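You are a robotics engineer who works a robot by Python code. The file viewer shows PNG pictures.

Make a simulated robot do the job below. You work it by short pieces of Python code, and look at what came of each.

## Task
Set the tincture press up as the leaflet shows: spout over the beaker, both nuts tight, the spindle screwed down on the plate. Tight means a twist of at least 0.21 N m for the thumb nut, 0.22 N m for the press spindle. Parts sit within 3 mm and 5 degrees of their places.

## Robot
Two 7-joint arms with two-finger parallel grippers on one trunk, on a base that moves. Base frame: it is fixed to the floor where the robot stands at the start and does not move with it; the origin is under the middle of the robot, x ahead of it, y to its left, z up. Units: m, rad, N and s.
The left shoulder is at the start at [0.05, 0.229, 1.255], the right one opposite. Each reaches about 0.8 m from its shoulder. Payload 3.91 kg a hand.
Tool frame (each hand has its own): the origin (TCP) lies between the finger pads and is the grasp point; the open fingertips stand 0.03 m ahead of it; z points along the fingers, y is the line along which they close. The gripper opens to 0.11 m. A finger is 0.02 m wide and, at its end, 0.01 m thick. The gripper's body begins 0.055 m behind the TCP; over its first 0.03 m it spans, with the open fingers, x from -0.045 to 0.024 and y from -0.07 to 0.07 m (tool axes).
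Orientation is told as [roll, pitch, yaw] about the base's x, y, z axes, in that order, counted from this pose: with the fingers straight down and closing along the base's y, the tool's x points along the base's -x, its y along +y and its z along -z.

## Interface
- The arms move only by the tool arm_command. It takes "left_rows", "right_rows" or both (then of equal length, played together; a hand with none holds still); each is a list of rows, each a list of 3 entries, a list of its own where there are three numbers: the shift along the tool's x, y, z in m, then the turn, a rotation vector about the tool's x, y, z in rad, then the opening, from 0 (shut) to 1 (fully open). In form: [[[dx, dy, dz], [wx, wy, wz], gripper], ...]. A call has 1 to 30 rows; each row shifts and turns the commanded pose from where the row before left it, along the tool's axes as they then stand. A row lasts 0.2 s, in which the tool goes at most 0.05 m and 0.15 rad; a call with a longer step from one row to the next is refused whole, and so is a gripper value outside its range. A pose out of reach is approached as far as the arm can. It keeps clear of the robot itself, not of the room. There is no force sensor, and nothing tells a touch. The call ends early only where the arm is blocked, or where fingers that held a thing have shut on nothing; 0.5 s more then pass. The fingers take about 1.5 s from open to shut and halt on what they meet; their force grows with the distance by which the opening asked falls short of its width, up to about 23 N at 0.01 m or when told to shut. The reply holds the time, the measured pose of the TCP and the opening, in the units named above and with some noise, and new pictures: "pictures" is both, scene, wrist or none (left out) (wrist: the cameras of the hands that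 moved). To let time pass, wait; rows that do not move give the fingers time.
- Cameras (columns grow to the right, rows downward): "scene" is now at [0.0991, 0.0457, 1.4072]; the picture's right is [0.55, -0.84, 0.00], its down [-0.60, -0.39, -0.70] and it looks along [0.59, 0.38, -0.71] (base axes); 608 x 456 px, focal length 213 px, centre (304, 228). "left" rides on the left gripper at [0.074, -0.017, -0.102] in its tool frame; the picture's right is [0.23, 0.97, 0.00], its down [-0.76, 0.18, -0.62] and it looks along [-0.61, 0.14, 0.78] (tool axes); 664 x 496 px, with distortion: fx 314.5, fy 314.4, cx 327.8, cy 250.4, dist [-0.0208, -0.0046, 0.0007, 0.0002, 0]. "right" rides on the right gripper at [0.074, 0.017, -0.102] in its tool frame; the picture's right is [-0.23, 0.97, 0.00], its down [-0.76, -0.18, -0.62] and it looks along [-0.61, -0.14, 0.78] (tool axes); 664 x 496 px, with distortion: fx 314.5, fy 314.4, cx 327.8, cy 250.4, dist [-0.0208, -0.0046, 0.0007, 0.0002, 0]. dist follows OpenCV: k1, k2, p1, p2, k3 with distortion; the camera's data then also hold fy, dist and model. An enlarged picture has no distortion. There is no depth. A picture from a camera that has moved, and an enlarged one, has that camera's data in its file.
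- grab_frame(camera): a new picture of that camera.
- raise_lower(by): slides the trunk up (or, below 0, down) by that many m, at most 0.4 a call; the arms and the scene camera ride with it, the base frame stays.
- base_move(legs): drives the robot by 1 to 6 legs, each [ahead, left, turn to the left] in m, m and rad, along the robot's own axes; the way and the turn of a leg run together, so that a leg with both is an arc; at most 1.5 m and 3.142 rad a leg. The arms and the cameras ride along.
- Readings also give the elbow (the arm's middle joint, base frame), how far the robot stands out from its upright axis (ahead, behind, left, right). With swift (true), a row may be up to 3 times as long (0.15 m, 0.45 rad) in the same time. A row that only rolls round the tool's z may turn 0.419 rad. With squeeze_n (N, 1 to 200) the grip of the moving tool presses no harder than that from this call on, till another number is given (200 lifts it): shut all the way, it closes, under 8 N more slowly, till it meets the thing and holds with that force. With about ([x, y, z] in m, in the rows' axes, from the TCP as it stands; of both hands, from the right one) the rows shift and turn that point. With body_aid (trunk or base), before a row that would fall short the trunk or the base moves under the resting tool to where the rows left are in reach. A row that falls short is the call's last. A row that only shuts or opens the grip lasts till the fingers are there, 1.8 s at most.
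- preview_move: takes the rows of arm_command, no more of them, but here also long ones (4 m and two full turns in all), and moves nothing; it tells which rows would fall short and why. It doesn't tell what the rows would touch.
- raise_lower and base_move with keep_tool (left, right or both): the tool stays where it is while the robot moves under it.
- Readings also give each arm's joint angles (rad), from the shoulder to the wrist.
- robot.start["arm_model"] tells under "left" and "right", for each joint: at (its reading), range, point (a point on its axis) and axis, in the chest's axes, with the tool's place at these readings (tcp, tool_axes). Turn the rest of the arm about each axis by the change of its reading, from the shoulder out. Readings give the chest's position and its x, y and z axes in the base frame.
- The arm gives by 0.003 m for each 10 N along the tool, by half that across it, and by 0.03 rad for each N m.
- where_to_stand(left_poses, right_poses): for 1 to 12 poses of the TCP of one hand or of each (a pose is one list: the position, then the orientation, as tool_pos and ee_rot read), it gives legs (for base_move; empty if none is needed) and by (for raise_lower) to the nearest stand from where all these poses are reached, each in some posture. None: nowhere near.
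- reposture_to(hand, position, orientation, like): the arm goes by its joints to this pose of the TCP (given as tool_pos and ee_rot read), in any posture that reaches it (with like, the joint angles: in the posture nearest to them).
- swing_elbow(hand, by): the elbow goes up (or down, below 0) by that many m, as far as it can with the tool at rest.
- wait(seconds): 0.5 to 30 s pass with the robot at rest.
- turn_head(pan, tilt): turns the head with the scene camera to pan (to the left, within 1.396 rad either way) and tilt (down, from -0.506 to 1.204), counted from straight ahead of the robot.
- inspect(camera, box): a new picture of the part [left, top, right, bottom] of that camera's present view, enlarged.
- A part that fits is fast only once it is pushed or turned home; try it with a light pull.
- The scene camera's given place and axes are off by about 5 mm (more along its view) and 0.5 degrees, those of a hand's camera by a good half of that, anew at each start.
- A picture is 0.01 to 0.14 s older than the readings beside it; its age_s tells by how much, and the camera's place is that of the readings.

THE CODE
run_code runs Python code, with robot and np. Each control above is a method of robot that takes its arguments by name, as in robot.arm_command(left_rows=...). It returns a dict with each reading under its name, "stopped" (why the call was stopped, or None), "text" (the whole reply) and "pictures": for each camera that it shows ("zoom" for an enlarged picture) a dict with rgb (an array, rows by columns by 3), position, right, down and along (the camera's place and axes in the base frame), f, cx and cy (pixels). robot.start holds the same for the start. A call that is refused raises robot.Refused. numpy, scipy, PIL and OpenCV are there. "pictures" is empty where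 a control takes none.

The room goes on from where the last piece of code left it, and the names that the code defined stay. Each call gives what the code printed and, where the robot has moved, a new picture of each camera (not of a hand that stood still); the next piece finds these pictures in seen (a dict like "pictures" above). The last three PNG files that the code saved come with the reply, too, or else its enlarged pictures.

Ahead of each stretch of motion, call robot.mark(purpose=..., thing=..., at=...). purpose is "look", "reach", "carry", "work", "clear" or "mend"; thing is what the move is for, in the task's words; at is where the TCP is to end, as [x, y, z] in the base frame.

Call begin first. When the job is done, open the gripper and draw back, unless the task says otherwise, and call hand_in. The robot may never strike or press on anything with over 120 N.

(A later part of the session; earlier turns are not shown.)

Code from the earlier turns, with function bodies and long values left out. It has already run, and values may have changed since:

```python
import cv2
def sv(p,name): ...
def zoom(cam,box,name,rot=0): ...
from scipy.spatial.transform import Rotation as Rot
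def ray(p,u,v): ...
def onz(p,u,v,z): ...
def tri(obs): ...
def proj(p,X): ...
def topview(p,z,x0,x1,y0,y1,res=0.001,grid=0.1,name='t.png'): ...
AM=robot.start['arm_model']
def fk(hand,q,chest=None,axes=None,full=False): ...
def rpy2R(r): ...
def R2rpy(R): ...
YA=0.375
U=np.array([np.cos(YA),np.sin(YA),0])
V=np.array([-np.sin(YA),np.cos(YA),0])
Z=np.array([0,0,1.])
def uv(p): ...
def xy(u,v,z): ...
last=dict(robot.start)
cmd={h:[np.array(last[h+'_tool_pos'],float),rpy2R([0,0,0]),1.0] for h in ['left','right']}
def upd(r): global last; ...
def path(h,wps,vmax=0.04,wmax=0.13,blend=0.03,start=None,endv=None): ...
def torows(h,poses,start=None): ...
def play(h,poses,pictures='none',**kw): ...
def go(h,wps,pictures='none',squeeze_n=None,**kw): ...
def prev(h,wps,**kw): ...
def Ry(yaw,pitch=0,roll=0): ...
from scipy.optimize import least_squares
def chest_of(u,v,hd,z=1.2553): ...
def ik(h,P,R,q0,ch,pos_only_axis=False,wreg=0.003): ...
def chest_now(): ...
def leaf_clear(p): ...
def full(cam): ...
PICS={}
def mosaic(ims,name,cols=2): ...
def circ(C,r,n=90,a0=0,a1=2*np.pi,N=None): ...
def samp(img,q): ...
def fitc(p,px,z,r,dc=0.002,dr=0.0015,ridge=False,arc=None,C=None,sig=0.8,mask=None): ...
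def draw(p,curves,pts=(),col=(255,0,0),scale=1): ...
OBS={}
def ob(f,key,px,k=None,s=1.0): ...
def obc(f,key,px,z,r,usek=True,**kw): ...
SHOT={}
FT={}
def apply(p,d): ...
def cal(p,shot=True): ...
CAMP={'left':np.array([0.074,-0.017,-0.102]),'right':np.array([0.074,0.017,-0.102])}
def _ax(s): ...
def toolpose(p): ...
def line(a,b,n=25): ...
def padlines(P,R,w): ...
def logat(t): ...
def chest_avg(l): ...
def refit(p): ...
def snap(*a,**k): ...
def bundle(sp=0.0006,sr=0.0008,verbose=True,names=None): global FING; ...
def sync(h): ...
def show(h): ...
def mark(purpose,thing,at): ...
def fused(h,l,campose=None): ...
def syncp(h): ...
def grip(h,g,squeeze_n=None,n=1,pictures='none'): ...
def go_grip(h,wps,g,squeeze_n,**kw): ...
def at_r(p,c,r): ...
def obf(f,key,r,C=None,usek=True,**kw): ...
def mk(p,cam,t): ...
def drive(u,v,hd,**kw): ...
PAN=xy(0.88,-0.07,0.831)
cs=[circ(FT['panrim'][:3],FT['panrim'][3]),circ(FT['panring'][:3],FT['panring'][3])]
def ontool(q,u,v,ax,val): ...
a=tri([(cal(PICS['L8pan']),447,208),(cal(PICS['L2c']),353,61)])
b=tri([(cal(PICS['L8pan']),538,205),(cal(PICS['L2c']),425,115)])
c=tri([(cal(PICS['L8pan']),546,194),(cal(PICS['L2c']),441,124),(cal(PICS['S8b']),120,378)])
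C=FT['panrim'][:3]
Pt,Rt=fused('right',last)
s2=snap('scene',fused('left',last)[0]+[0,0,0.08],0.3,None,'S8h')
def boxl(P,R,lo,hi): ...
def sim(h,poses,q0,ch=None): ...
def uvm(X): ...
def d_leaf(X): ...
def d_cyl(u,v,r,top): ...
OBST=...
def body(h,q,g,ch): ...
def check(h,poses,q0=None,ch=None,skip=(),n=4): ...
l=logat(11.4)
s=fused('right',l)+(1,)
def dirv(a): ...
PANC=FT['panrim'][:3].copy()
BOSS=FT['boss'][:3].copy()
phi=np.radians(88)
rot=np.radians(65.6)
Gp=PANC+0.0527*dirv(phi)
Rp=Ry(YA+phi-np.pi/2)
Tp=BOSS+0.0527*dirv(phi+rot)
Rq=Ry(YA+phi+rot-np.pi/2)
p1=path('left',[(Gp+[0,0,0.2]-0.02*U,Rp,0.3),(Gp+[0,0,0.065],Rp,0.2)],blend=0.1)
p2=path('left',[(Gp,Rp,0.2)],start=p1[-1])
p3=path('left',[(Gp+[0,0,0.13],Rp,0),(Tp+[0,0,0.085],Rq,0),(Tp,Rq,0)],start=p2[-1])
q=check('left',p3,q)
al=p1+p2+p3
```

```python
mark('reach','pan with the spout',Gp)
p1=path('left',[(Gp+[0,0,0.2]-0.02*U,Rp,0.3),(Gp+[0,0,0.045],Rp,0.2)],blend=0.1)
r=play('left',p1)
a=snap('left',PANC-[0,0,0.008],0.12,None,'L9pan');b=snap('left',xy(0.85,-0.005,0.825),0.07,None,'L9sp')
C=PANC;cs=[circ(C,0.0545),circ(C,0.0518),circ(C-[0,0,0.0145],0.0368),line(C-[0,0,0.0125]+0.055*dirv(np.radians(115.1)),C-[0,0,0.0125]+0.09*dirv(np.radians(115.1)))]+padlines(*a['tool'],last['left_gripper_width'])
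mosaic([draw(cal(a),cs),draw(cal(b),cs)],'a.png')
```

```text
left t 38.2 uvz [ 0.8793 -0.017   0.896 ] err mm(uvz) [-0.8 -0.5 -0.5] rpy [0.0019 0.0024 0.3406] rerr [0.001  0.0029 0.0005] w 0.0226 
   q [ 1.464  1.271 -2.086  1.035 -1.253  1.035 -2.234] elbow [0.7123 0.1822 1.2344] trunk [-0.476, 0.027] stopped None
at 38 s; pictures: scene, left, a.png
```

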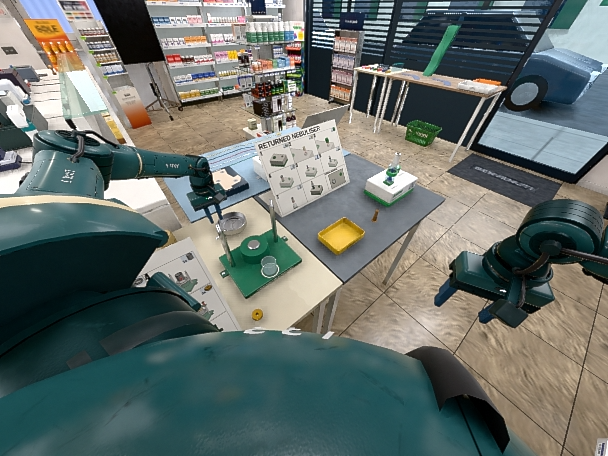

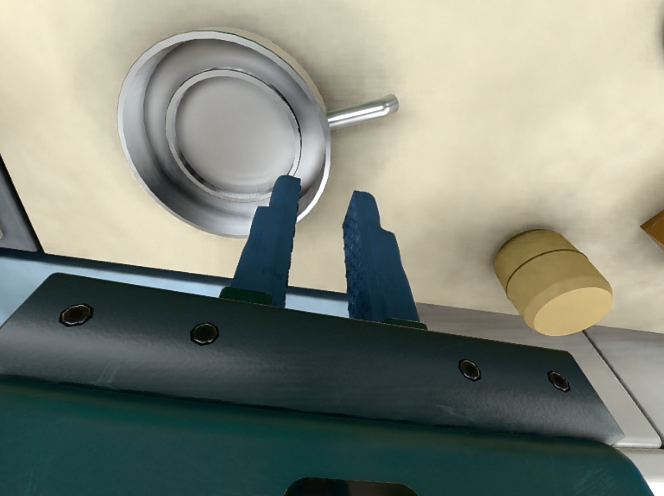

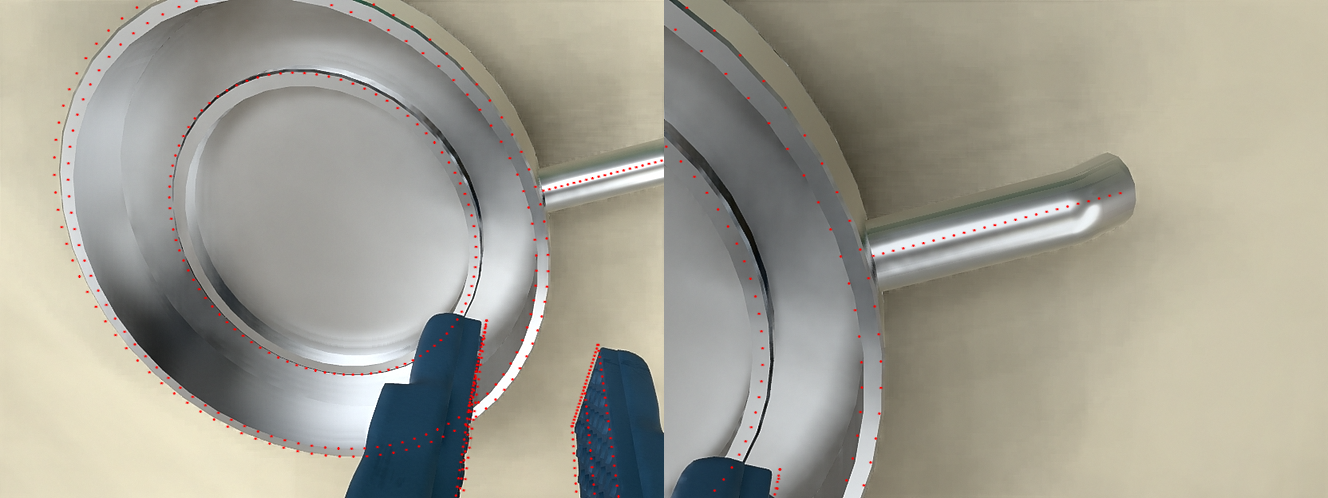

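```python
a=snap('left',PANC-[0,0,0.002],0.14,None,'L9pan');b=snap('left',xy(0.929,0.157,0.84),0.1,None,'L9bag')
c=obf('panrim','L9pan',0.051,dc=0.002,dr=0.0008)
obf('panout','L9pan',0.054,C=c['C'],dc=0.001,dr=0.0006);obf('panout','L8pan',0.0543,C=PANC,dc=0.0015,dr=0.0006);obf('panout','L2c',0.0543,C=PANC,dc=0.001,dr=0.0006)
obf('panring','L9pan',0.0368,C=c['C']-[0,0,0.014],dc=0.002,dr=0.0008);obf('panring','L8pan',0.0368,C=c['C']-[0,0,0.014],dc=0.002,dr=0.0005)
obf('bagtop','L9bag',0.024,dc=0.003,dr=0.001)
bundle(names=['panrim','panout','panring','bagtop','boss','studL','studR'])
print(np.round(SHOT[('left',38.2)]*1000,1))
cs=[circ(FT[k][:3],FT[k][3]) for k in ['panrim','panout','panring','bagtop']]+[circ(FT['bagtop'][:3]-[0,0,z],0.029) for z in (0.007,0.03)]
mosaic([draw(cal(a),cs),draw(cal(b),cs)],'a.png')
```

```text
panrim L9pan [324.8 257.3] uv [ 0.8785 -0.0685  0.8349] r 0.0514 rms 0.18 n 99
panout L9pan [324.9 257.5] uv [ 0.8785 -0.0685  0.8349] r 0.0539 rms 0.25 n 97
panout L8pan [274.8 240. ] uv [ 0.8783 -0.0692  0.8349] r 0.0542 rms 0.24 n 114
panout L2c [195.1 -45.7] uv [ 0.878  -0.0694  0.8349] r 0.0547 rms 0.40 n 51
panring L9pan [339.1 237.4] uv [ 0.8777 -0.0678  0.8209] r 0.0370 rms 0.35 n 96
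panring L8pan [272.6 215.4] uv [ 0.8773 -0.0698  0.8209] r 0.0371 rms 0.25 n 111
bagtop L9bag [394.8 345.3] uv [0.9285 0.156  0.8633] r 0.0236 rms 0.25 n 120
cost 62.085612511938294 dof 164 finger [0.0097 0.0007 0.0298]
scene [ 2.9  0.5 -8.6 -4.   6.2 -8.2] +- [1.5 1.2 1.4 1.7 2.  1.4]
left [ 1.3 -0.7  5.3  2.3  4.3 -2.2] +- [0.2 0.5 1.1 1.1 1.1 0.9]
right [-2.9 -2.4  0.1  1.3  1.5 -4.4] +- [0.3 0.5 1.1 1.4 1.4 1. ]
bagtop    [0.9301 0.1581 0.8614] r 0.0240 [0.7 0.8 1.5]
boss      [ 0.6952 -0.0681  0.8658] r 0.0170 [0.5 0.4 1.2]
panout    [ 0.879  -0.0691  0.8335] r 0.0545 [0.7 0.5 1.5]
panrim    [ 0.8791 -0.069   0.8335] r 0.0518 [0.7 0.5 1.5]
panring   [ 0.8792 -0.0689  0.8172] r 0.0375 [0.7 0.5 1.6]
studL     [0.6943 0.0171 1.0123] r 0.0000 [0.5 0.4 1.1]
studR     [ 0.6964 -0.1528  1.0123] r -0.0000 [0.5 0.4 1.2]
[-0.2 -0.1 -0.3  0.1 -0.2  0.1]
at 38 s; pictures: a.png
```

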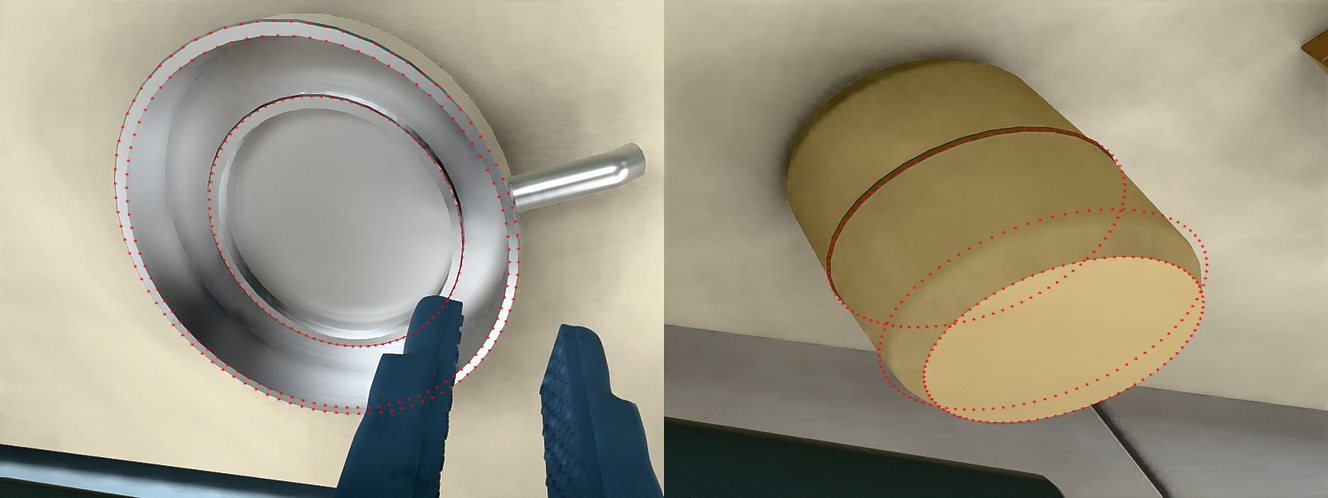

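```python
PANC=FT['panrim'][:3].copy();BOSS=FT['boss'][:3].copy()
Gp=PANC+0.0527*dirv(phi);Gp[2]=0.8487
syncp('left')
mark('reach','pan with the spout',Gp)
ps=path('left',[(Gp,Rp,0.2)],vmax=0.018)
r=play('left',ps+[ps[-1],(Gp,Rp,0),(Gp,Rp,0)])
a=snap('left',PANC,0.14,None,'L10pan')
mark('carry','pan with the spout',Tp)
r=go('left',[(Gp+[0,0,0.05],None,0)],vmax=0.015)
b=snap('left',PANC+[0,0,0.05],0.14,None,'L11pan')
mosaic([draw(cal(a),[circ(PANC,0.0545),circ(PANC-[0,0,0.0163],0.0375)]),draw(cal(b),[circ(PANC+[0,0,0.05],0.0545),circ(PANC+[0,0,0.05-0.0163],0.0375)])],'a.png')
```

```text
left t 40.4 uvz [ 0.8802 -0.0156  0.8499] err mm(uvz) [-0.7  0.8  1.2] rpy [-0.0006  0.0026  0.3401] rerr [-0.0015  0.0023  0.    ] w 0.0035 
   q [ 1.299  1.182 -2.063  0.906 -1.138  0.937 -2.313] elbow [0.7099 0.1587 1.212 ] trunk [-0.476, 0.027] stopped None
left t 42.0 uvz [ 0.8805 -0.0145  0.8991] err mm(uvz) [-0.5  1.8  0.4] rpy [0.0059 0.0024 0.3395] rerr [ 0.0048  0.0042 -0.0006] w 0.0032 
   q [ 1.45   1.281 -2.053  1.037 -1.272  1.052 -2.234] elbow [0.7105 0.184  1.2349] trunk [-0.476, 0.027] stopped None
at 42 s; pictures: scene, left, a.png
```

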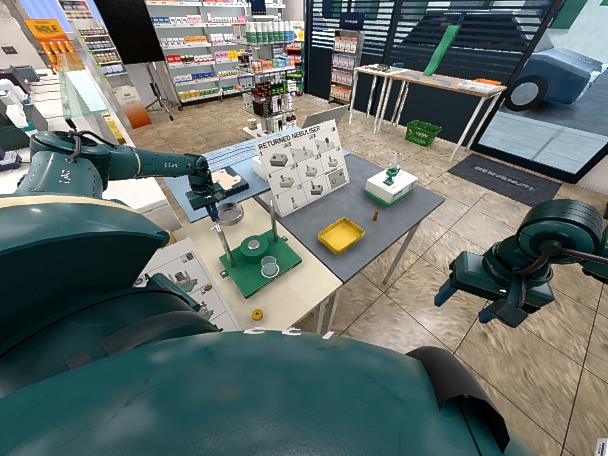

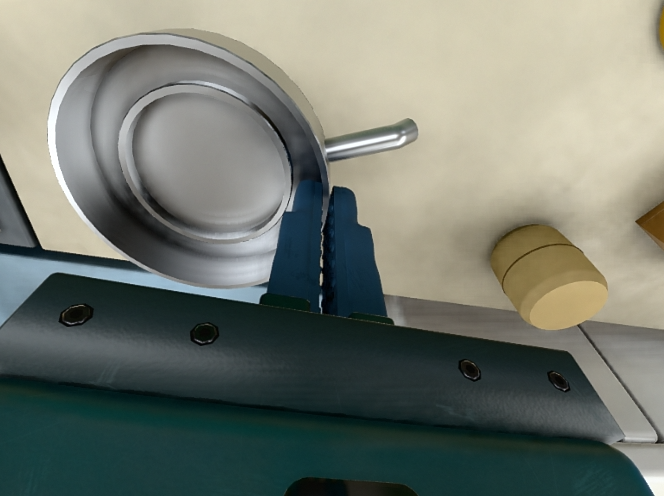

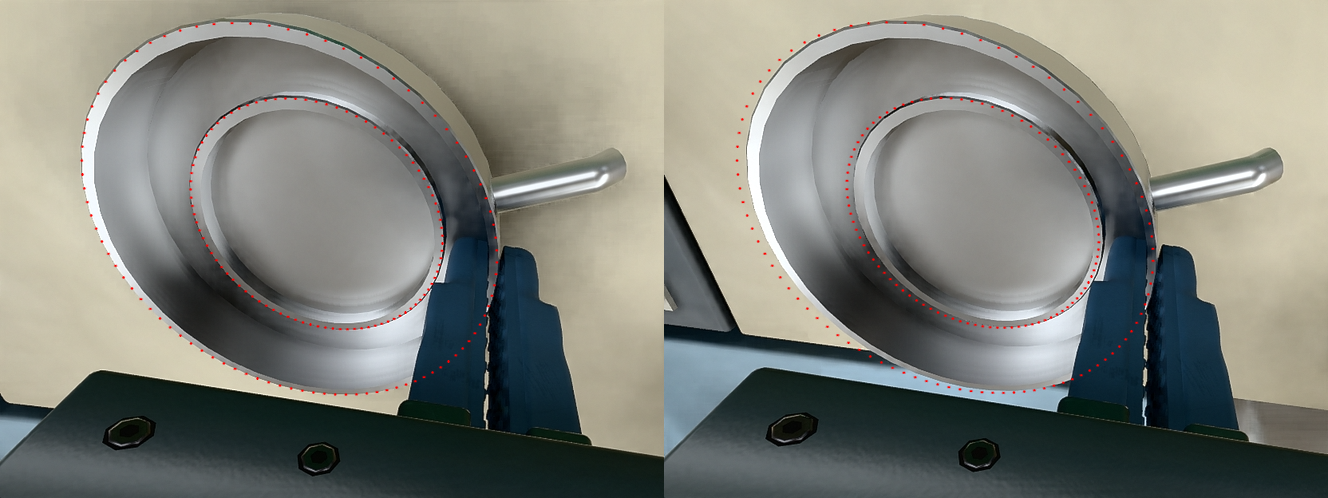

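```python
def fitrev(ps,C,circles,N=Z,win=(8,4,2.5,2.5),mask=None,wt=0):
    """circles: list of (dz,r[,arcs]); fits centre and axis of a round body to edges in the pictures ps"""
    ps=ps if isinstance(ps,list) else [ps];C=np.array(C,float);N=np.array(N,float)
    imgs=[cv2.GaussianBlur(np.asarray(p['rgb']).astype(np.float32),(0,0),0.8) for p in ps]
    def model(x,dr=0):
        n=N+x[3]*U+x[4]*V;n/=np.linalg.norm(n);out=[]
        for c in circles:
            for a0,a1 in (c[2] if len(c)>2 else [(0,360)]): out.append(circ(C+x[:3]+c[0]*n,c[1]+dr,int((a1-a0)/2),np.radians(a0),np.radians(a1),n))
        return np.vstack(out),n
    x=np.zeros(5)
    for w in win:
        D=[]
        for p,img in zip(ps,imgs):
            X,_=model(x);q=proj(p,X);t=np.gradient(q,axis=0);nn=np.stack([t[:,1],-t[:,0]],1);nn/=np.linalg.norm(nn,axis=1)[:,None]
            s=np.linspace(-w,w,int(w*10)+1);Q=q[None]+s[:,None,None]*nn[None]
            g=np.linalg.norm(samp(img,Q+nn)-samp(img,Q-nn),axis=-1);i=(g*np.exp(-0.5*(s/w*1.2)**2)[:,None]).argmax(0);H,W=img.shape[:2]
            ok=(i>0)&(i<len(s)-1)&(g.max(0)>6)&(q[:,0]>w)&(q[:,0]<W-w)&(q[:,1]>w)&(q[:,1]<H-w)
            if mask is not None: ok&=mask(q[:,0],q[:,1])
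            D.append((p,ok,(q+s[i][:,None]*nn)[ok],nn[ok]))
        f=lambda x:np.concatenate([((proj(p,model(x)[0])[ok]-E)*nn).sum(1) for p,ok,E,nn in D]+[np.repeat(x[3:]*wt/10,100)])
        so=least_squares(f,x,loss='cauchy',f_scale=w/5,x_scale=[1e-3]*3+[1e-2]*2);x=so.x
    X,n=model(x);print('   fit',uv(C+x[:3]),'axis',uv(n),'med %.2f n %d'%(np.median(np.abs(so.fun[:-200])),len(so.fun)-200))
    return C+x[:3],n,X[::2]
PANM=[(0,0.0545),(0,0.0518),(-0.0163,0.0375)]
qa=cal(PICS['L10pan']);qb=cal(PICS['L11pan'])
Ca,Na,Xa=fitrev(qa,PANC,PANM,win=(4,3,2))
Cb,Nb,Xb=fitrev(qb,PANC+[0,0,0.048]+0.001*V,PANM,N=Z-0.03*V,win=(5,4,3,2))
for q,C,N in ((qa,Ca,Na),(qb,Cb,Nb)):
    P,R=q['tool'];print('in tool',R.T@(C-P),R.T@N)
P,R=qb['tool'];cT=R.T@(Cb-0.03*Nb-P)
seat=BOSS.copy();seat[2]=0.8585
Tp=seat-Rq@cT;print(uv(Tp))
p3=path('left',[(Gp+[0,0,0.135],Rp,0),(Tp+[0,0,0.085],Rq,0),(Tp+[0,0,0.016],Rq,0)],blend=0.04,vmax=0.03);check('left',p3)
for P,R,_ in p3:
    c=P+R@cT;sp=c+R@Rp.T@(0.095*dirv(np.radians(115)))
    print(uv(c),[round(float(OBST[k](uvm(c[None]))[0]-0.0545),3) for k in ('postL','postR')],round(float(OBST['postL'](uvm(line(c,sp))).min()-0.005),3))
mosaic([draw(qa,[Xa]),draw(qb,[Xb])],'a.png')
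```

```text
fit [ 0.8787 -0.0687  0.8337] axis [-0.0016  0.0029  1.    ] med 0.21 n 495
   fit [ 0.8791 -0.068   0.8821] axis [-0.0024 -0.0089  1.    ] med 0.25 n 497
in tool [-0.0003 -0.0532  0.0163] [ 0.0046  0.0019 -1.    ]
in tool [-0.0004 -0.0532  0.0167] [ 0.0045 -0.0042 -1.    ]
[ 0.6473 -0.045   0.9052]
  rows 15 clear: [(('body', 'postL'), np.float64(0.023), 13), (('wrist', 'postL'), np.float64(0.03), 14), (('fing', 'postL'), np.float64(0.033), 9), (('cam', 'postR'), np.float64(0.041), 14)]
  qend [ 1.6   1.38 -2.1   1.96 -1.77  1.11 -0.15] elbow [0.7112 0.215  1.248 ] err 0.0000 q7 range [-2.22 -0.15]
[ 0.8796 -0.0695  0.8639] [0.142, 0.139] 0.132
[ 0.8796 -0.0695  0.8876] [0.142, 0.139] 0.132
[ 0.8771 -0.0699  0.9169] [0.14, 0.136] 0.129
[ 0.8616 -0.0722  0.9357] [0.127, 0.121] 0.105
[ 0.842  -0.0744  0.9384] [0.112, 0.103] 0.077
[ 0.8223 -0.0756  0.9391] [0.096, 0.085] 0.052
[ 0.8023 -0.0761  0.9399] [0.08, 0.068] 0.036
[ 0.7819 -0.0757  0.9406] [0.065, 0.053] 0.035
[ 0.761  -0.0747  0.9413] [0.051, 0.039] 0.048
[ 0.7394 -0.073   0.9421] [0.038, 0.028] 0.064
[ 0.7172 -0.0707  0.9413] [0.028, 0.022] 0.072
[ 0.6978 -0.0684  0.925 ] [0.023, 0.022] 0.073
[ 0.6952 -0.0681  0.9   ] [0.023, 0.022] 0.072
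[ 0.6952 -0.0681  0.883 ] [0.023, 0.022] 0.072
[ 0.6952 -0.0681  0.8745] [0.023, 0.022] 0.072
at 42 s; pictures: a.png
```

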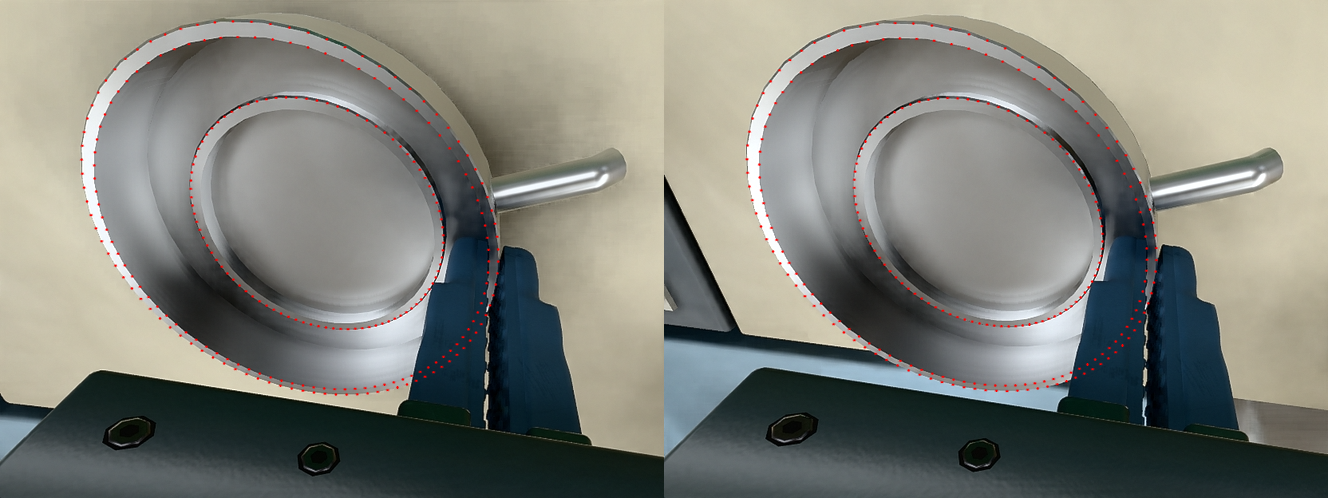

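```python
mark('carry','pan with the spout',Tp)
r=play('left',p3)
P,R=fused('left',last);Cn=P+R@[-0.0004,-0.0532,0.0167]
a=snap('left',Cn,0.14,None,'L12pan');b=snap('left',FT['bk2'][:3]-[0,0,0.01],0.09,None,'L12ring');s=snap('scene',Cn-0.03*U,0.12,None,'S12')
C,N,X=fitrev(cal(a),Cn,PANM,N=-R[:,2],win=(5,4,3,2));P,R=a['tool'];print(R.T@(C-P))
fitrev(cal(s),C,PANM[:2],N=N,win=(2,2),wt=300)
c=fitc(cal(b),None,0,0.0282,C=FT['ring'][:3],dc=0.002,dr=0.0004);print('ring',uv(c['C']),uv(FT['ring'][:3]),c['r'],c['rms'])
c2=fitc(cal(b),None,0,0.023,C=FT['bk2'][:3],dc=0.0015,dr=0.0003);print('bk',uv(c2['C']),uv(FT['bk2'][:3]),c2['r'],c2['rms'])
sp=line(C-[0,0,0.0125]+0.055*dirv(np.radians(180.7)),C-[0,0,0.0125]+0.09*dirv(np.radians(180.7)))
mosaic([draw(cal(a),[X]),draw(cal(b),[circ(FT['ring'][:3],0.0282),circ(FT['bk2'][:3],0.023),sp]),draw(cal(s),[X,sp,circ(FT['ring'][:3],0.027)])],'a.png')
```

```text
left t 45.5 uvz [ 0.6469 -0.0438  0.9217] err mm(uvz) [-0.5  1.1  0.5] rpy [0.0063 0.0008 1.4801] rerr [-0.0002  0.0063 -0.0049] w 0.0032 
   q [ 1.471  1.396 -1.953  1.962 -1.778  1.136 -0.164] elbow [0.7097 0.2178 1.242 ] trunk [-0.476, 0.027] stopped None
   fit [ 0.6948 -0.0675  0.9043] axis [ 0.005  -0.0102  0.9999] med 0.23 n 491
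[-0.0004 -0.0532  0.0171]
   fit [ 0.6928 -0.0666  0.9071] axis [ 0.005  -0.0087  0.9999] med 0.32 n 269
ring [ 0.6029 -0.0687  0.818 ] [ 0.6032 -0.0692  0.818 ] 0.028027368487972732 0.1399287965811263
bk [ 0.6044 -0.069   0.8616] [ 0.6047 -0.0695  0.8616] 0.0229423215248592 0.25657177867135844
at 45 s; pictures: scene, left, a.png
```

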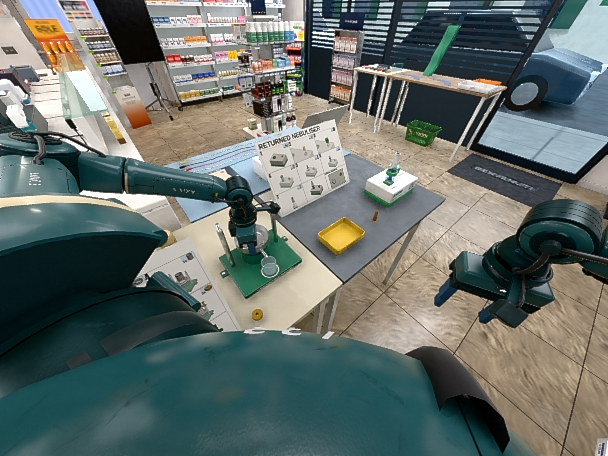

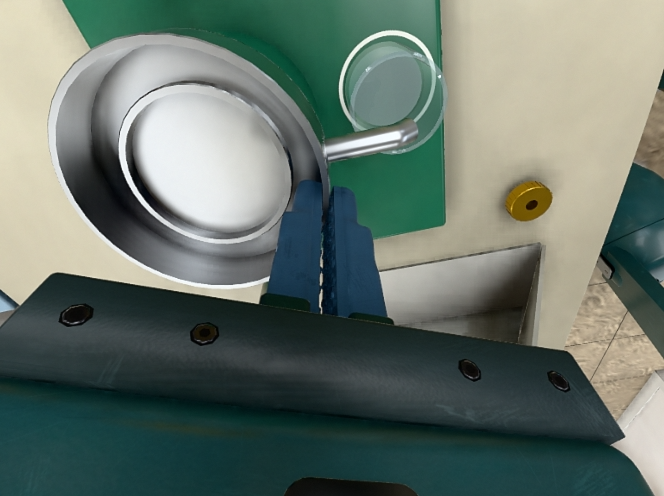

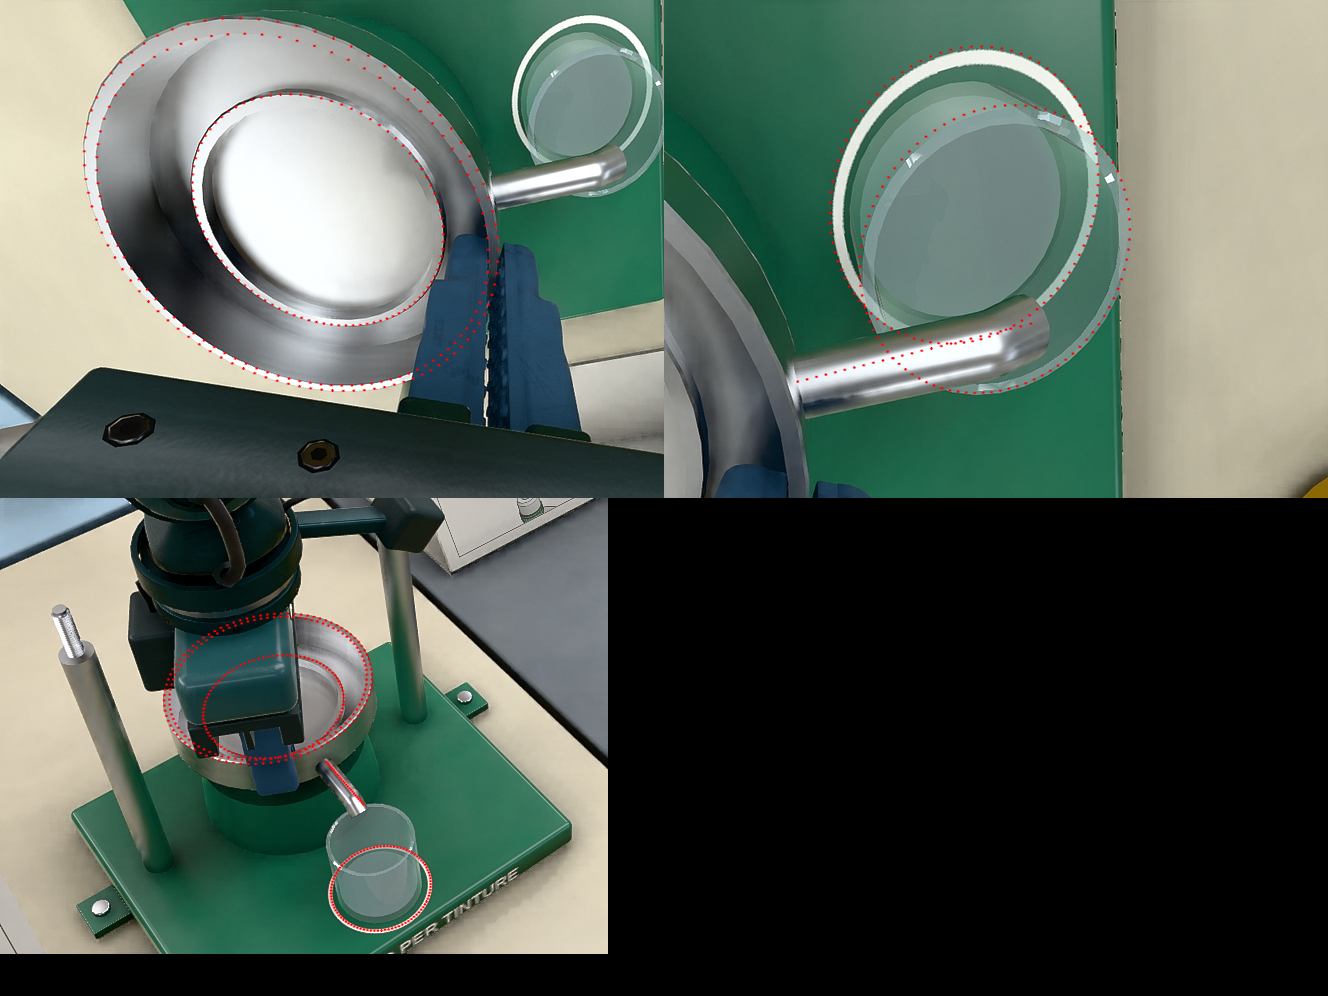

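```python
def about(h,c,ang):
    Rz=Rot.from_rotvec(ang if hasattr(ang,'__len__') else [0,0,ang]).as_matrix();return c+Rz@(cmd[h][0]-c),Rz@cmd[h][1]
P1,R1=about('left',BOSS,0.012);P1=P1+xy(0.0002,-0.0003,-0.0152)
mark('carry','pan with the spout',P1)
r=go('left',[(P1,R1,0)],vmax=0.006)
P,R=fused('left',last);Cn=P+R@[-0.0004,-0.0532,0.0167]
a=snap('left',Cn,0.14,None,'L13pan');b=snap('left',FT['bk2'][:3]-[0,0,0.01],0.09,None,'L13ring');s=snap('scene',Cn-0.03*U,0.12,None,'S13')
C,N,X=fitrev(cal(a),Cn,PANM,N=-R[:,2],win=(5,4,3,2));P,R=a['tool'];print(R.T@(C-P))
c=fitc(cal(b),None,0,0.0282,C=FT['ring'][:3],dc=0.002,dr=0.0004);print('ring',uv(c['C']),uv(FT['ring'][:3]),c['r'],c['rms'])
sp=line(C-[0,0,0.0125]+0.055*dirv(np.radians(180.7)),C-[0,0,0.0125]+0.09*dirv(np.radians(180.7)))
mosaic([draw(cal(a),[X,sp]),draw(cal(s),[sp])],'a.png')
```

```text
left t 46.7 uvz [ 0.647  -0.0452  0.9077] err mm(uvz) [-0.3  0.6  1.7] rpy [0.0002 0.0022 1.4962] rerr [-0.0022  0.0003 -0.0009] w 0.0032 
   q [ 1.438  1.372 -1.963  1.939 -1.801  1.096 -0.134] elbow [0.715  0.2101 1.2376] trunk [-0.476, 0.027] stopped None
   fit [ 0.6953 -0.0681  0.8911] axis [-0.0055 -0.0028  1.    ] med 0.22 n 485
[-0.0004 -0.0532  0.0166]
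ring [ 0.6033 -0.0687  0.818 ] [ 0.6032 -0.0692  0.818 ] 0.02803308306658996 0.140588438427757
at 47 s; pictures: scene, left, a.png
```

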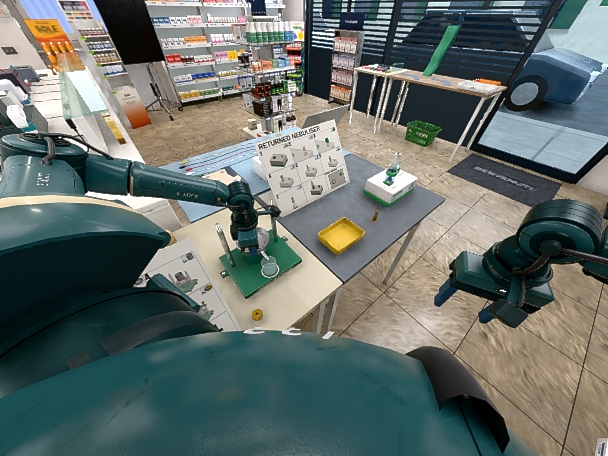

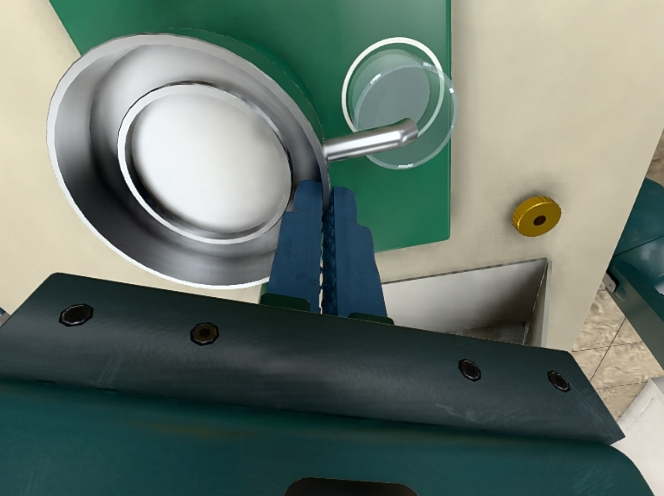

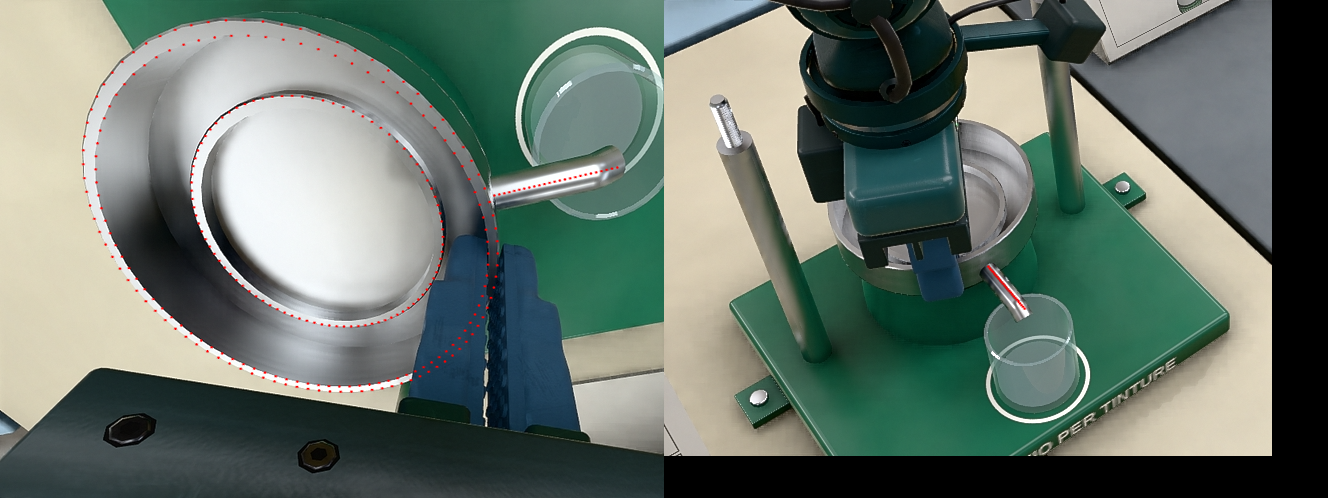

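```python
BAS=FT['basketin'][:3].copy();Rb=Ry(YA+np.radians(40));Gb=BAS.copy();Gb[2]=0.872
P0,R0_=cmd['left'][0].copy(),cmd['left'][1]
st=(P0,R0_,0.18)
ps=[st]+path('left',[(P0+[0,0,0.03],None,0.18),(P0+[0,0,0.19],None,0.4),(xy(0.76,0.08,1.09),Rb,0.8),(Gb+[0,0,0.16],Rb,0.82),(Gb+[0,0,0.055],Rb,0.82)],start=st,blend=[0,0.05,0.08,0.08])
check('left',ps);t=robot.preview_move(left_rows=torows('left',ps))['text'];print(t)
```

```text
rows 20 clear: [(('body', 'postL'), np.float64(0.024), 0), (('wrist', 'postL'), np.float64(0.027), 0), (('fing', 'basket'), np.float64(0.029), 19), (('fore', 'leaflet'), np.float64(0.032), 19)]
  qend [ 1.8   2.57 -2.01  1.87 -1.85  1.34 -1.81] elbow [0.5021 0.4812 1.1922] err 0.0000 q7 range [-1.81 -0.13]
every row is in reach
at 47 s; pictures: scene
```

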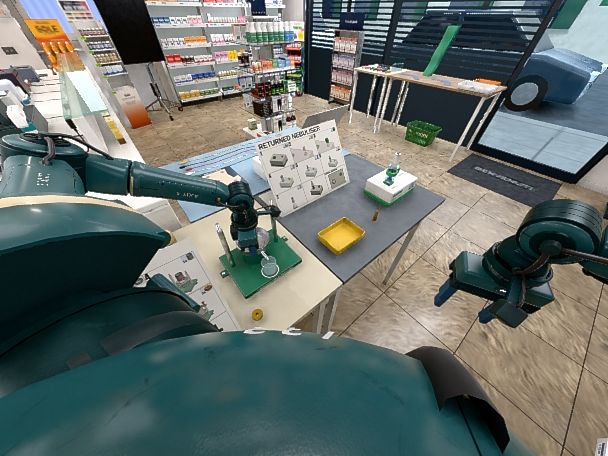

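```python
def swing(h,q,by,ch=None):
    ch=ch or chest_avg(last);q=np.array(q,float);P,T,pts,axs=fk(h,q,*ch,full=True);z1=pts[3][2]+by;lo,hi=np.array(AM[h]['range']).T
    for it in range(400):
        p,T_,pts,axs=fk(h,q,*ch,full=True)
        if (pts[3][2]-z1)*by>0: break
        J=np.vstack([np.cross(axs,p-pts).T,axs.T]);n=np.linalg.svd(J)[2][-1]
        if (fk(h,q+n*0.01,*ch,full=True)[2][3][2]-pts[3][2])*by<0: n=-n
        q=sim(h,[(P,T,0)],np.clip(q+0.02*n,lo,hi),ch)[-1]
    return q
psA=[st]+path('left',[(P0+[0,0,0.03],None,0.18),(P0+[0,0,0.19],None,0.4),(xy(0.76,0.08,1.09),Rb,0.8),(xy(0.76,0.24,1.06),Rb,0.82)],start=st,blend=[0,0.05,0.08,0.08])
qA=check('left',psA)
def pp(q,s,G,T,R,R2=None,g=0.8,zh=1.1,lab=''):
    R2=R if R2 is None else R2
    print(lab)
    a=path('left',[(np.r_[s[0][:2],zh],None,g),(np.r_[G[:2],zh-0.05],R,g),(G,R,g)],start=s);q=check('left',a,q,skip=('basket','bag'),n=3)
    b=path('left',[(np.r_[G[:2],zh],R,g),(np.r_[T[:2],zh],R2,g),(T,R2,g)],start=a[-1]);q=check('left',b,q,skip=('basket','bag'),n=3)
    return q,b[-1]
for by in (0.1,0.17):
    q=swing('left',qA,by);print('=====',by,q);s=psA[-1]
    q,s=pp(q,s,Gb,np.r_[BOSS[:2],0.94],Rb,lab='basket')
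    q,s=pp(q,s,xy(0.93,0.158,0.88),np.r_[BOSS[:2],0.97],Rb,lab='bag')
    q,s=pp(q,s,xy(0.76,0.168,0.845),np.r_[BOSS[:2],0.97],Rb,g=0.3,lab='plate')
    q,s=pp(q,s,xy(0.824,0.473,0.835),np.r_[BOSS[:2],1.018],Ry(YA-0.16+np.pi),Ry(YA+np.pi/2),g=0.4,lab='bar')
    q,s=pp(q,s,xy(0.91,0.376,0.835),xy(0.694,0.017,1.045),Ry(YA+1),Ry(YA-1),g=0.4,lab='nut2')
```

```text
rows 16 clear: [(('body', 'postL'), np.float64(0.024), 0), (('wrist', 'postL'), np.float64(0.027), 0), (('cam', 'postR'), np.float64(0.036), 0), (('body', 'postR'), np.float64(0.047), 1)]
  qend [ 1.77  2.37 -1.64  2.01 -1.67  1.7  -1.55] elbow [0.5577 0.4596 1.2147] err 0.0000 q7 range [-1.55 -0.13]
===== 0.1 [ 1.2886  2.3666 -1.5295  2.0069 -1.4524  1.3445 -1.5541]
basket
  rows 10 clear: [(('body', 'spindle'), np.float64(0.011), 9), (('fore', 'leaflet'), np.float64(0.024), 9), (('fing', 'block'), np.float64(0.028), 9)]
  qend [ 1.59  2.38 -2.23  1.77 -1.73  0.94 -1.74] elbow [0.5515 0.466  1.2408] err 0.0000 q7 range [-1.79 -1.56]
  rows 22 clear: [(('body', 'postL'), np.float64(0.002), 21), (('body', 'spindle'), np.float64(0.011), 0), (('body', 'postR'), np.float64(0.022), 20)]
  qend [ 0.87  1.36 -1.18  1.79 -1.77  1.32 -0.76] elbow [0.7071 0.2217 1.2093] err 0.0000 q7 range [-1.81 -0.76]
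bag
  rows 19 clear: [(('body', 'postL'), np.float64(0.002), 0), (('body', 'postR'), np.float64(0.022), 0), (('body', 'spindle'), np.float64(0.028), 17)]
  qend [ 0.84  1.53 -1.6   0.94 -1.08  0.96 -1.93] elbow [0.7026 0.2664 1.2342] err 0.0000 q7 range [-1.93 -0.76]
  rows 19 clear: [(('body', 'postL'), np.float64(0.012), 18), (('body', 'postR'), np.float64(0.025), 18), (('body', 'spindle'), np.float64(0.028), 0)]
  qend [ 0.92  1.39 -1.14  1.82 -1.73  1.39 -0.76] elbow [0.7078 0.2266 1.2181] err 0.0000 q7 range [-1.9  -0.76]
plate
  rows 17 clear: [(('body', 'postL'), np.float64(0.027), 0), (('body', 'postR'), np.float64(0.035), 0), (('fing', 'postR'), np.float64(0.038), 0)]
  qend [ 0.97  1.78 -1.91  1.75 -1.61  0.64 -1.22] elbow [0.6809 0.3281 1.277 ] err 0.0000 q7 range [-1.34 -0.76]
  rows 18 clear: [(('body', 'postL'), np.float64(0.012), 17), (('body', 'postR'), np.float64(0.025), 17), (('cam', 'postL'), np.float64(0.048), 1)]
  qend [ 0.81  1.38 -1.02  1.82 -1.75  1.41 -0.77] elbow [0.7068 0.2278 1.2118] err 0.0000 q7 range [-1.37 -0.76]
bar
  rows 28 clear: [(('body', 'postL'), np.float64(0.028), 0), (('body', 'postR'), np.float64(0.035), 0), (('fore', 'leaflet'), np.float64(0.038), 27)]
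  qend [ 1.74  2.22 -2.49  0.98 -1.16  0.87 -0.24] elbow [0.5912 0.4362 1.2116] err 0.0000 q7 range [-0.77 -0.15]
  rows 25 clear: [(('fore', 'leaflet'), np.float64(0.047), 0), (('fing', 'postL'), np.float64(0.056), 18), (('fing', 'leaflet'), np.float64(0.066), 17)]
  qend [ 0.5   1.32 -0.5   1.86 -1.78  1.65  0.09] elbow [0.7023 0.2319 1.1897] err 0.0000 q7 range [-0.22  0.17]
nut2
  rows 22 clear: [(('body', 'spindle'), np.float64(0.0), 21), (('fing', 'block'), np.float64(0.017), 20), (('cam', 'spindle'), np.float64(0.017), 19)]
  qend [ 1.67  1.76 -2.57  0.78 -0.5   0.84 -2.3 ] elbow [0.6788 0.3324 1.2349] err 0.1247 q7 range [-2.3  0.1]
  rows 25 clear: [(('body', 'spindle'), np.float64(0.011), 0), (('fing', 'block'), np.float64(0.011), 0), (('fing', 'postL'), np.float64(0.016), 24)]
  qend [ 0.65  1.79 -0.85  2.08 -1.51  1.33 -2.53] elbow [0.6856 0.309  1.3064] err 0.0000 q7 range [-2.54 -2.03]
===== 0.17 [ 0.923   2.3879 -1.4532  2.0069 -1.265   1.0785 -1.6151]
basket
  rows 10 clear: [(('body', 'spindle'), np.float64(0.011), 9), (('fing', 'block'), np.float64(0.028), 9), (('cam', 'leaflet'), np.float64(0.038), 6)]
  qend [ 1.21  2.19 -2.2   1.77 -1.49  0.63 -1.72] elbow [0.6015 0.4271 1.304 ] err 0.0000 q7 range [-1.84 -1.63]
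  rows 22 clear: [(('body', 'postL'), np.float64(0.002), 21), (('body', 'spindle'), np.float64(0.011), 0), (('body', 'postR'), np.float64(0.022), 20)]
  qend [ 0.32  1.21 -0.46  1.79 -1.93  1.52 -0.82] elbow [0.691  0.2318 1.1508] err 0.0000 q7 range [-1.88 -0.78]
bag
  rows 19 clear: [(('body', 'postL'), np.float64(0.002), 0), (('body', 'postR'), np.float64(0.022), 0), (('body', 'spindle'), np.float64(0.028), 17)]
  qend [ 0.4   1.53 -1.12  0.94 -1.13  0.98 -1.92] elbow [0.7015 0.2699 1.2302] err 0.0000 q7 range [-1.92 -0.78]
  rows 19 clear: [(('body', 'postL'), np.float64(0.012), 18), (('body', 'postR'), np.float64(0.025), 18), (('body', 'spindle'), np.float64(0.028), 0)]
  qend [-0.82  1.98  0.29  1.82 -1.41  0.96 -0.76] elbow [0.7028 0.1802 1.3294] err 0.0000 q7 range [-1.9  -0.76]
plate
  rows 17 clear: [(('body', 'postL'), np.float64(0.027), 0), (('body', 'postR'), np.float64(0.035), 0), (('fing', 'postR'), np.float64(0.038), 0)]
  qend [ 0.46  1.77 -1.49  1.75 -1.53  0.53 -1.22] elbow [0.6893 0.3046 1.2934] err 0.0000 q7 range [-1.41 -0.77]
  rows 18 clear: [(('body', 'postL'), np.float64(0.012), 17), (('body', 'postR'), np.float64(0.025), 17), (('cam', 'postL'), np.float64(0.048), 1)]
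  qend [-0.79  2.02  0.23  1.82 -1.37  0.92 -0.77] elbow [0.6999 0.1735 1.339 ] err 0.0000 q7 range [-1.47 -0.77]
bar
  rows 28 clear: [(('body', 'postL'), np.float64(0.028), 0), (('body', 'postR'), np.float64(0.035), 0), (('fing', 'postR'), np.float64(0.049), 1)]
  qend [ 1.64  2.14 -2.57  0.98 -0.93  0.79 -0.31] elbow [0.6078 0.4249 1.2285] err 0.0126 q7 range [-0.81 -0.31]
  rows 25 clear: [(('fing', 'postL'), np.float64(0.056), 18), (('fore', 'leaflet'), np.float64(0.06), 0), (('fing', 'leaflet'), np.float64(0.066), 17)]
  qend [-0.6   1.99  0.19  1.86 -1.34  1.06  0.08] elbow [0.6969 0.196  1.3517] err 0.0000 q7 range [-0.29  0.11]
nut2
  rows 22 clear: [(('cam', 'spindle'), np.float64(-0.024), 21), (('body', 'spindle'), np.float64(0.003), 20), (('fing', 'block'), np.float64(0.007), 20)]
  qend [ 0.78  1.48 -2.57  0.7   0.37  0.83 -2.62] elbow [0.6989 0.2734 1.2159] err 0.0196 q7 range [-2.62  0.07]
  rows 25 clear: [(('cam', 'spindle'), np.float64(-0.012), 0), (('fing', 'postL'), np.float64(0.016), 24), (('wrist', 'spindle'), np.float64(0.028), 0)]
  qend [ 0.22  1.94 -0.55  2.08 -1.39  1.13 -2.56] elbow [0.678  0.29   1.3601] err 0.0000 q7 range [-2.59 -2.14]
at 47 s; pictures: none, as the robot has not moved
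```

```python
Rb=Ry(YA+np.radians(55))
psA=[st]+path('left',[(P0+[0,0,0.03],None,0.18),(P0+[0,0,0.19],None,0.4),(xy(0.76,0.08,1.09),Rb,0.8),(xy(0.755,0.27,1.04),Rb,0.8)],start=st,blend=[0,0.05,0.08,0.08])
mark('reach','basket',Gb)
r=play('left',psA)
ims=[]
for key,cam,P,size in [('L14bas','left',BAS-[0,0,0.02],0.11),('L14sp','left',xy(0.868,0.28,0.9),0.14),('L14bar','left',FT['barC'][:3],0.2),('S14','scene',BOSS-0.03*U,0.12)]:
    a=snap(cam,P,size,None,key);ims.append(draw(cal(a),[circ(BAS,0.0307),circ(np.r_[BOSS[:2],0.8895],0.0545),sp],[FT[k][:3] for k in ['barC','barF','barN','nut2']]))
mosaic(ims,'a.png')
```

```text
left t 51.0 uvz [0.7544 0.2697 1.0402] err mm(uvz) [-0.6 -0.3  0.2] rpy [-0.0004 -0.0001  1.3377] rerr [-0.     -0.0004  0.0028] w 0.0874 
   q [ 1.742  2.459 -1.679  2.005 -1.691  1.627 -1.37 ] elbow [0.5337 0.4733 1.2165] trunk [-0.476, 0.027] stopped None
at 51 s; pictures: scene, left, a.png
```

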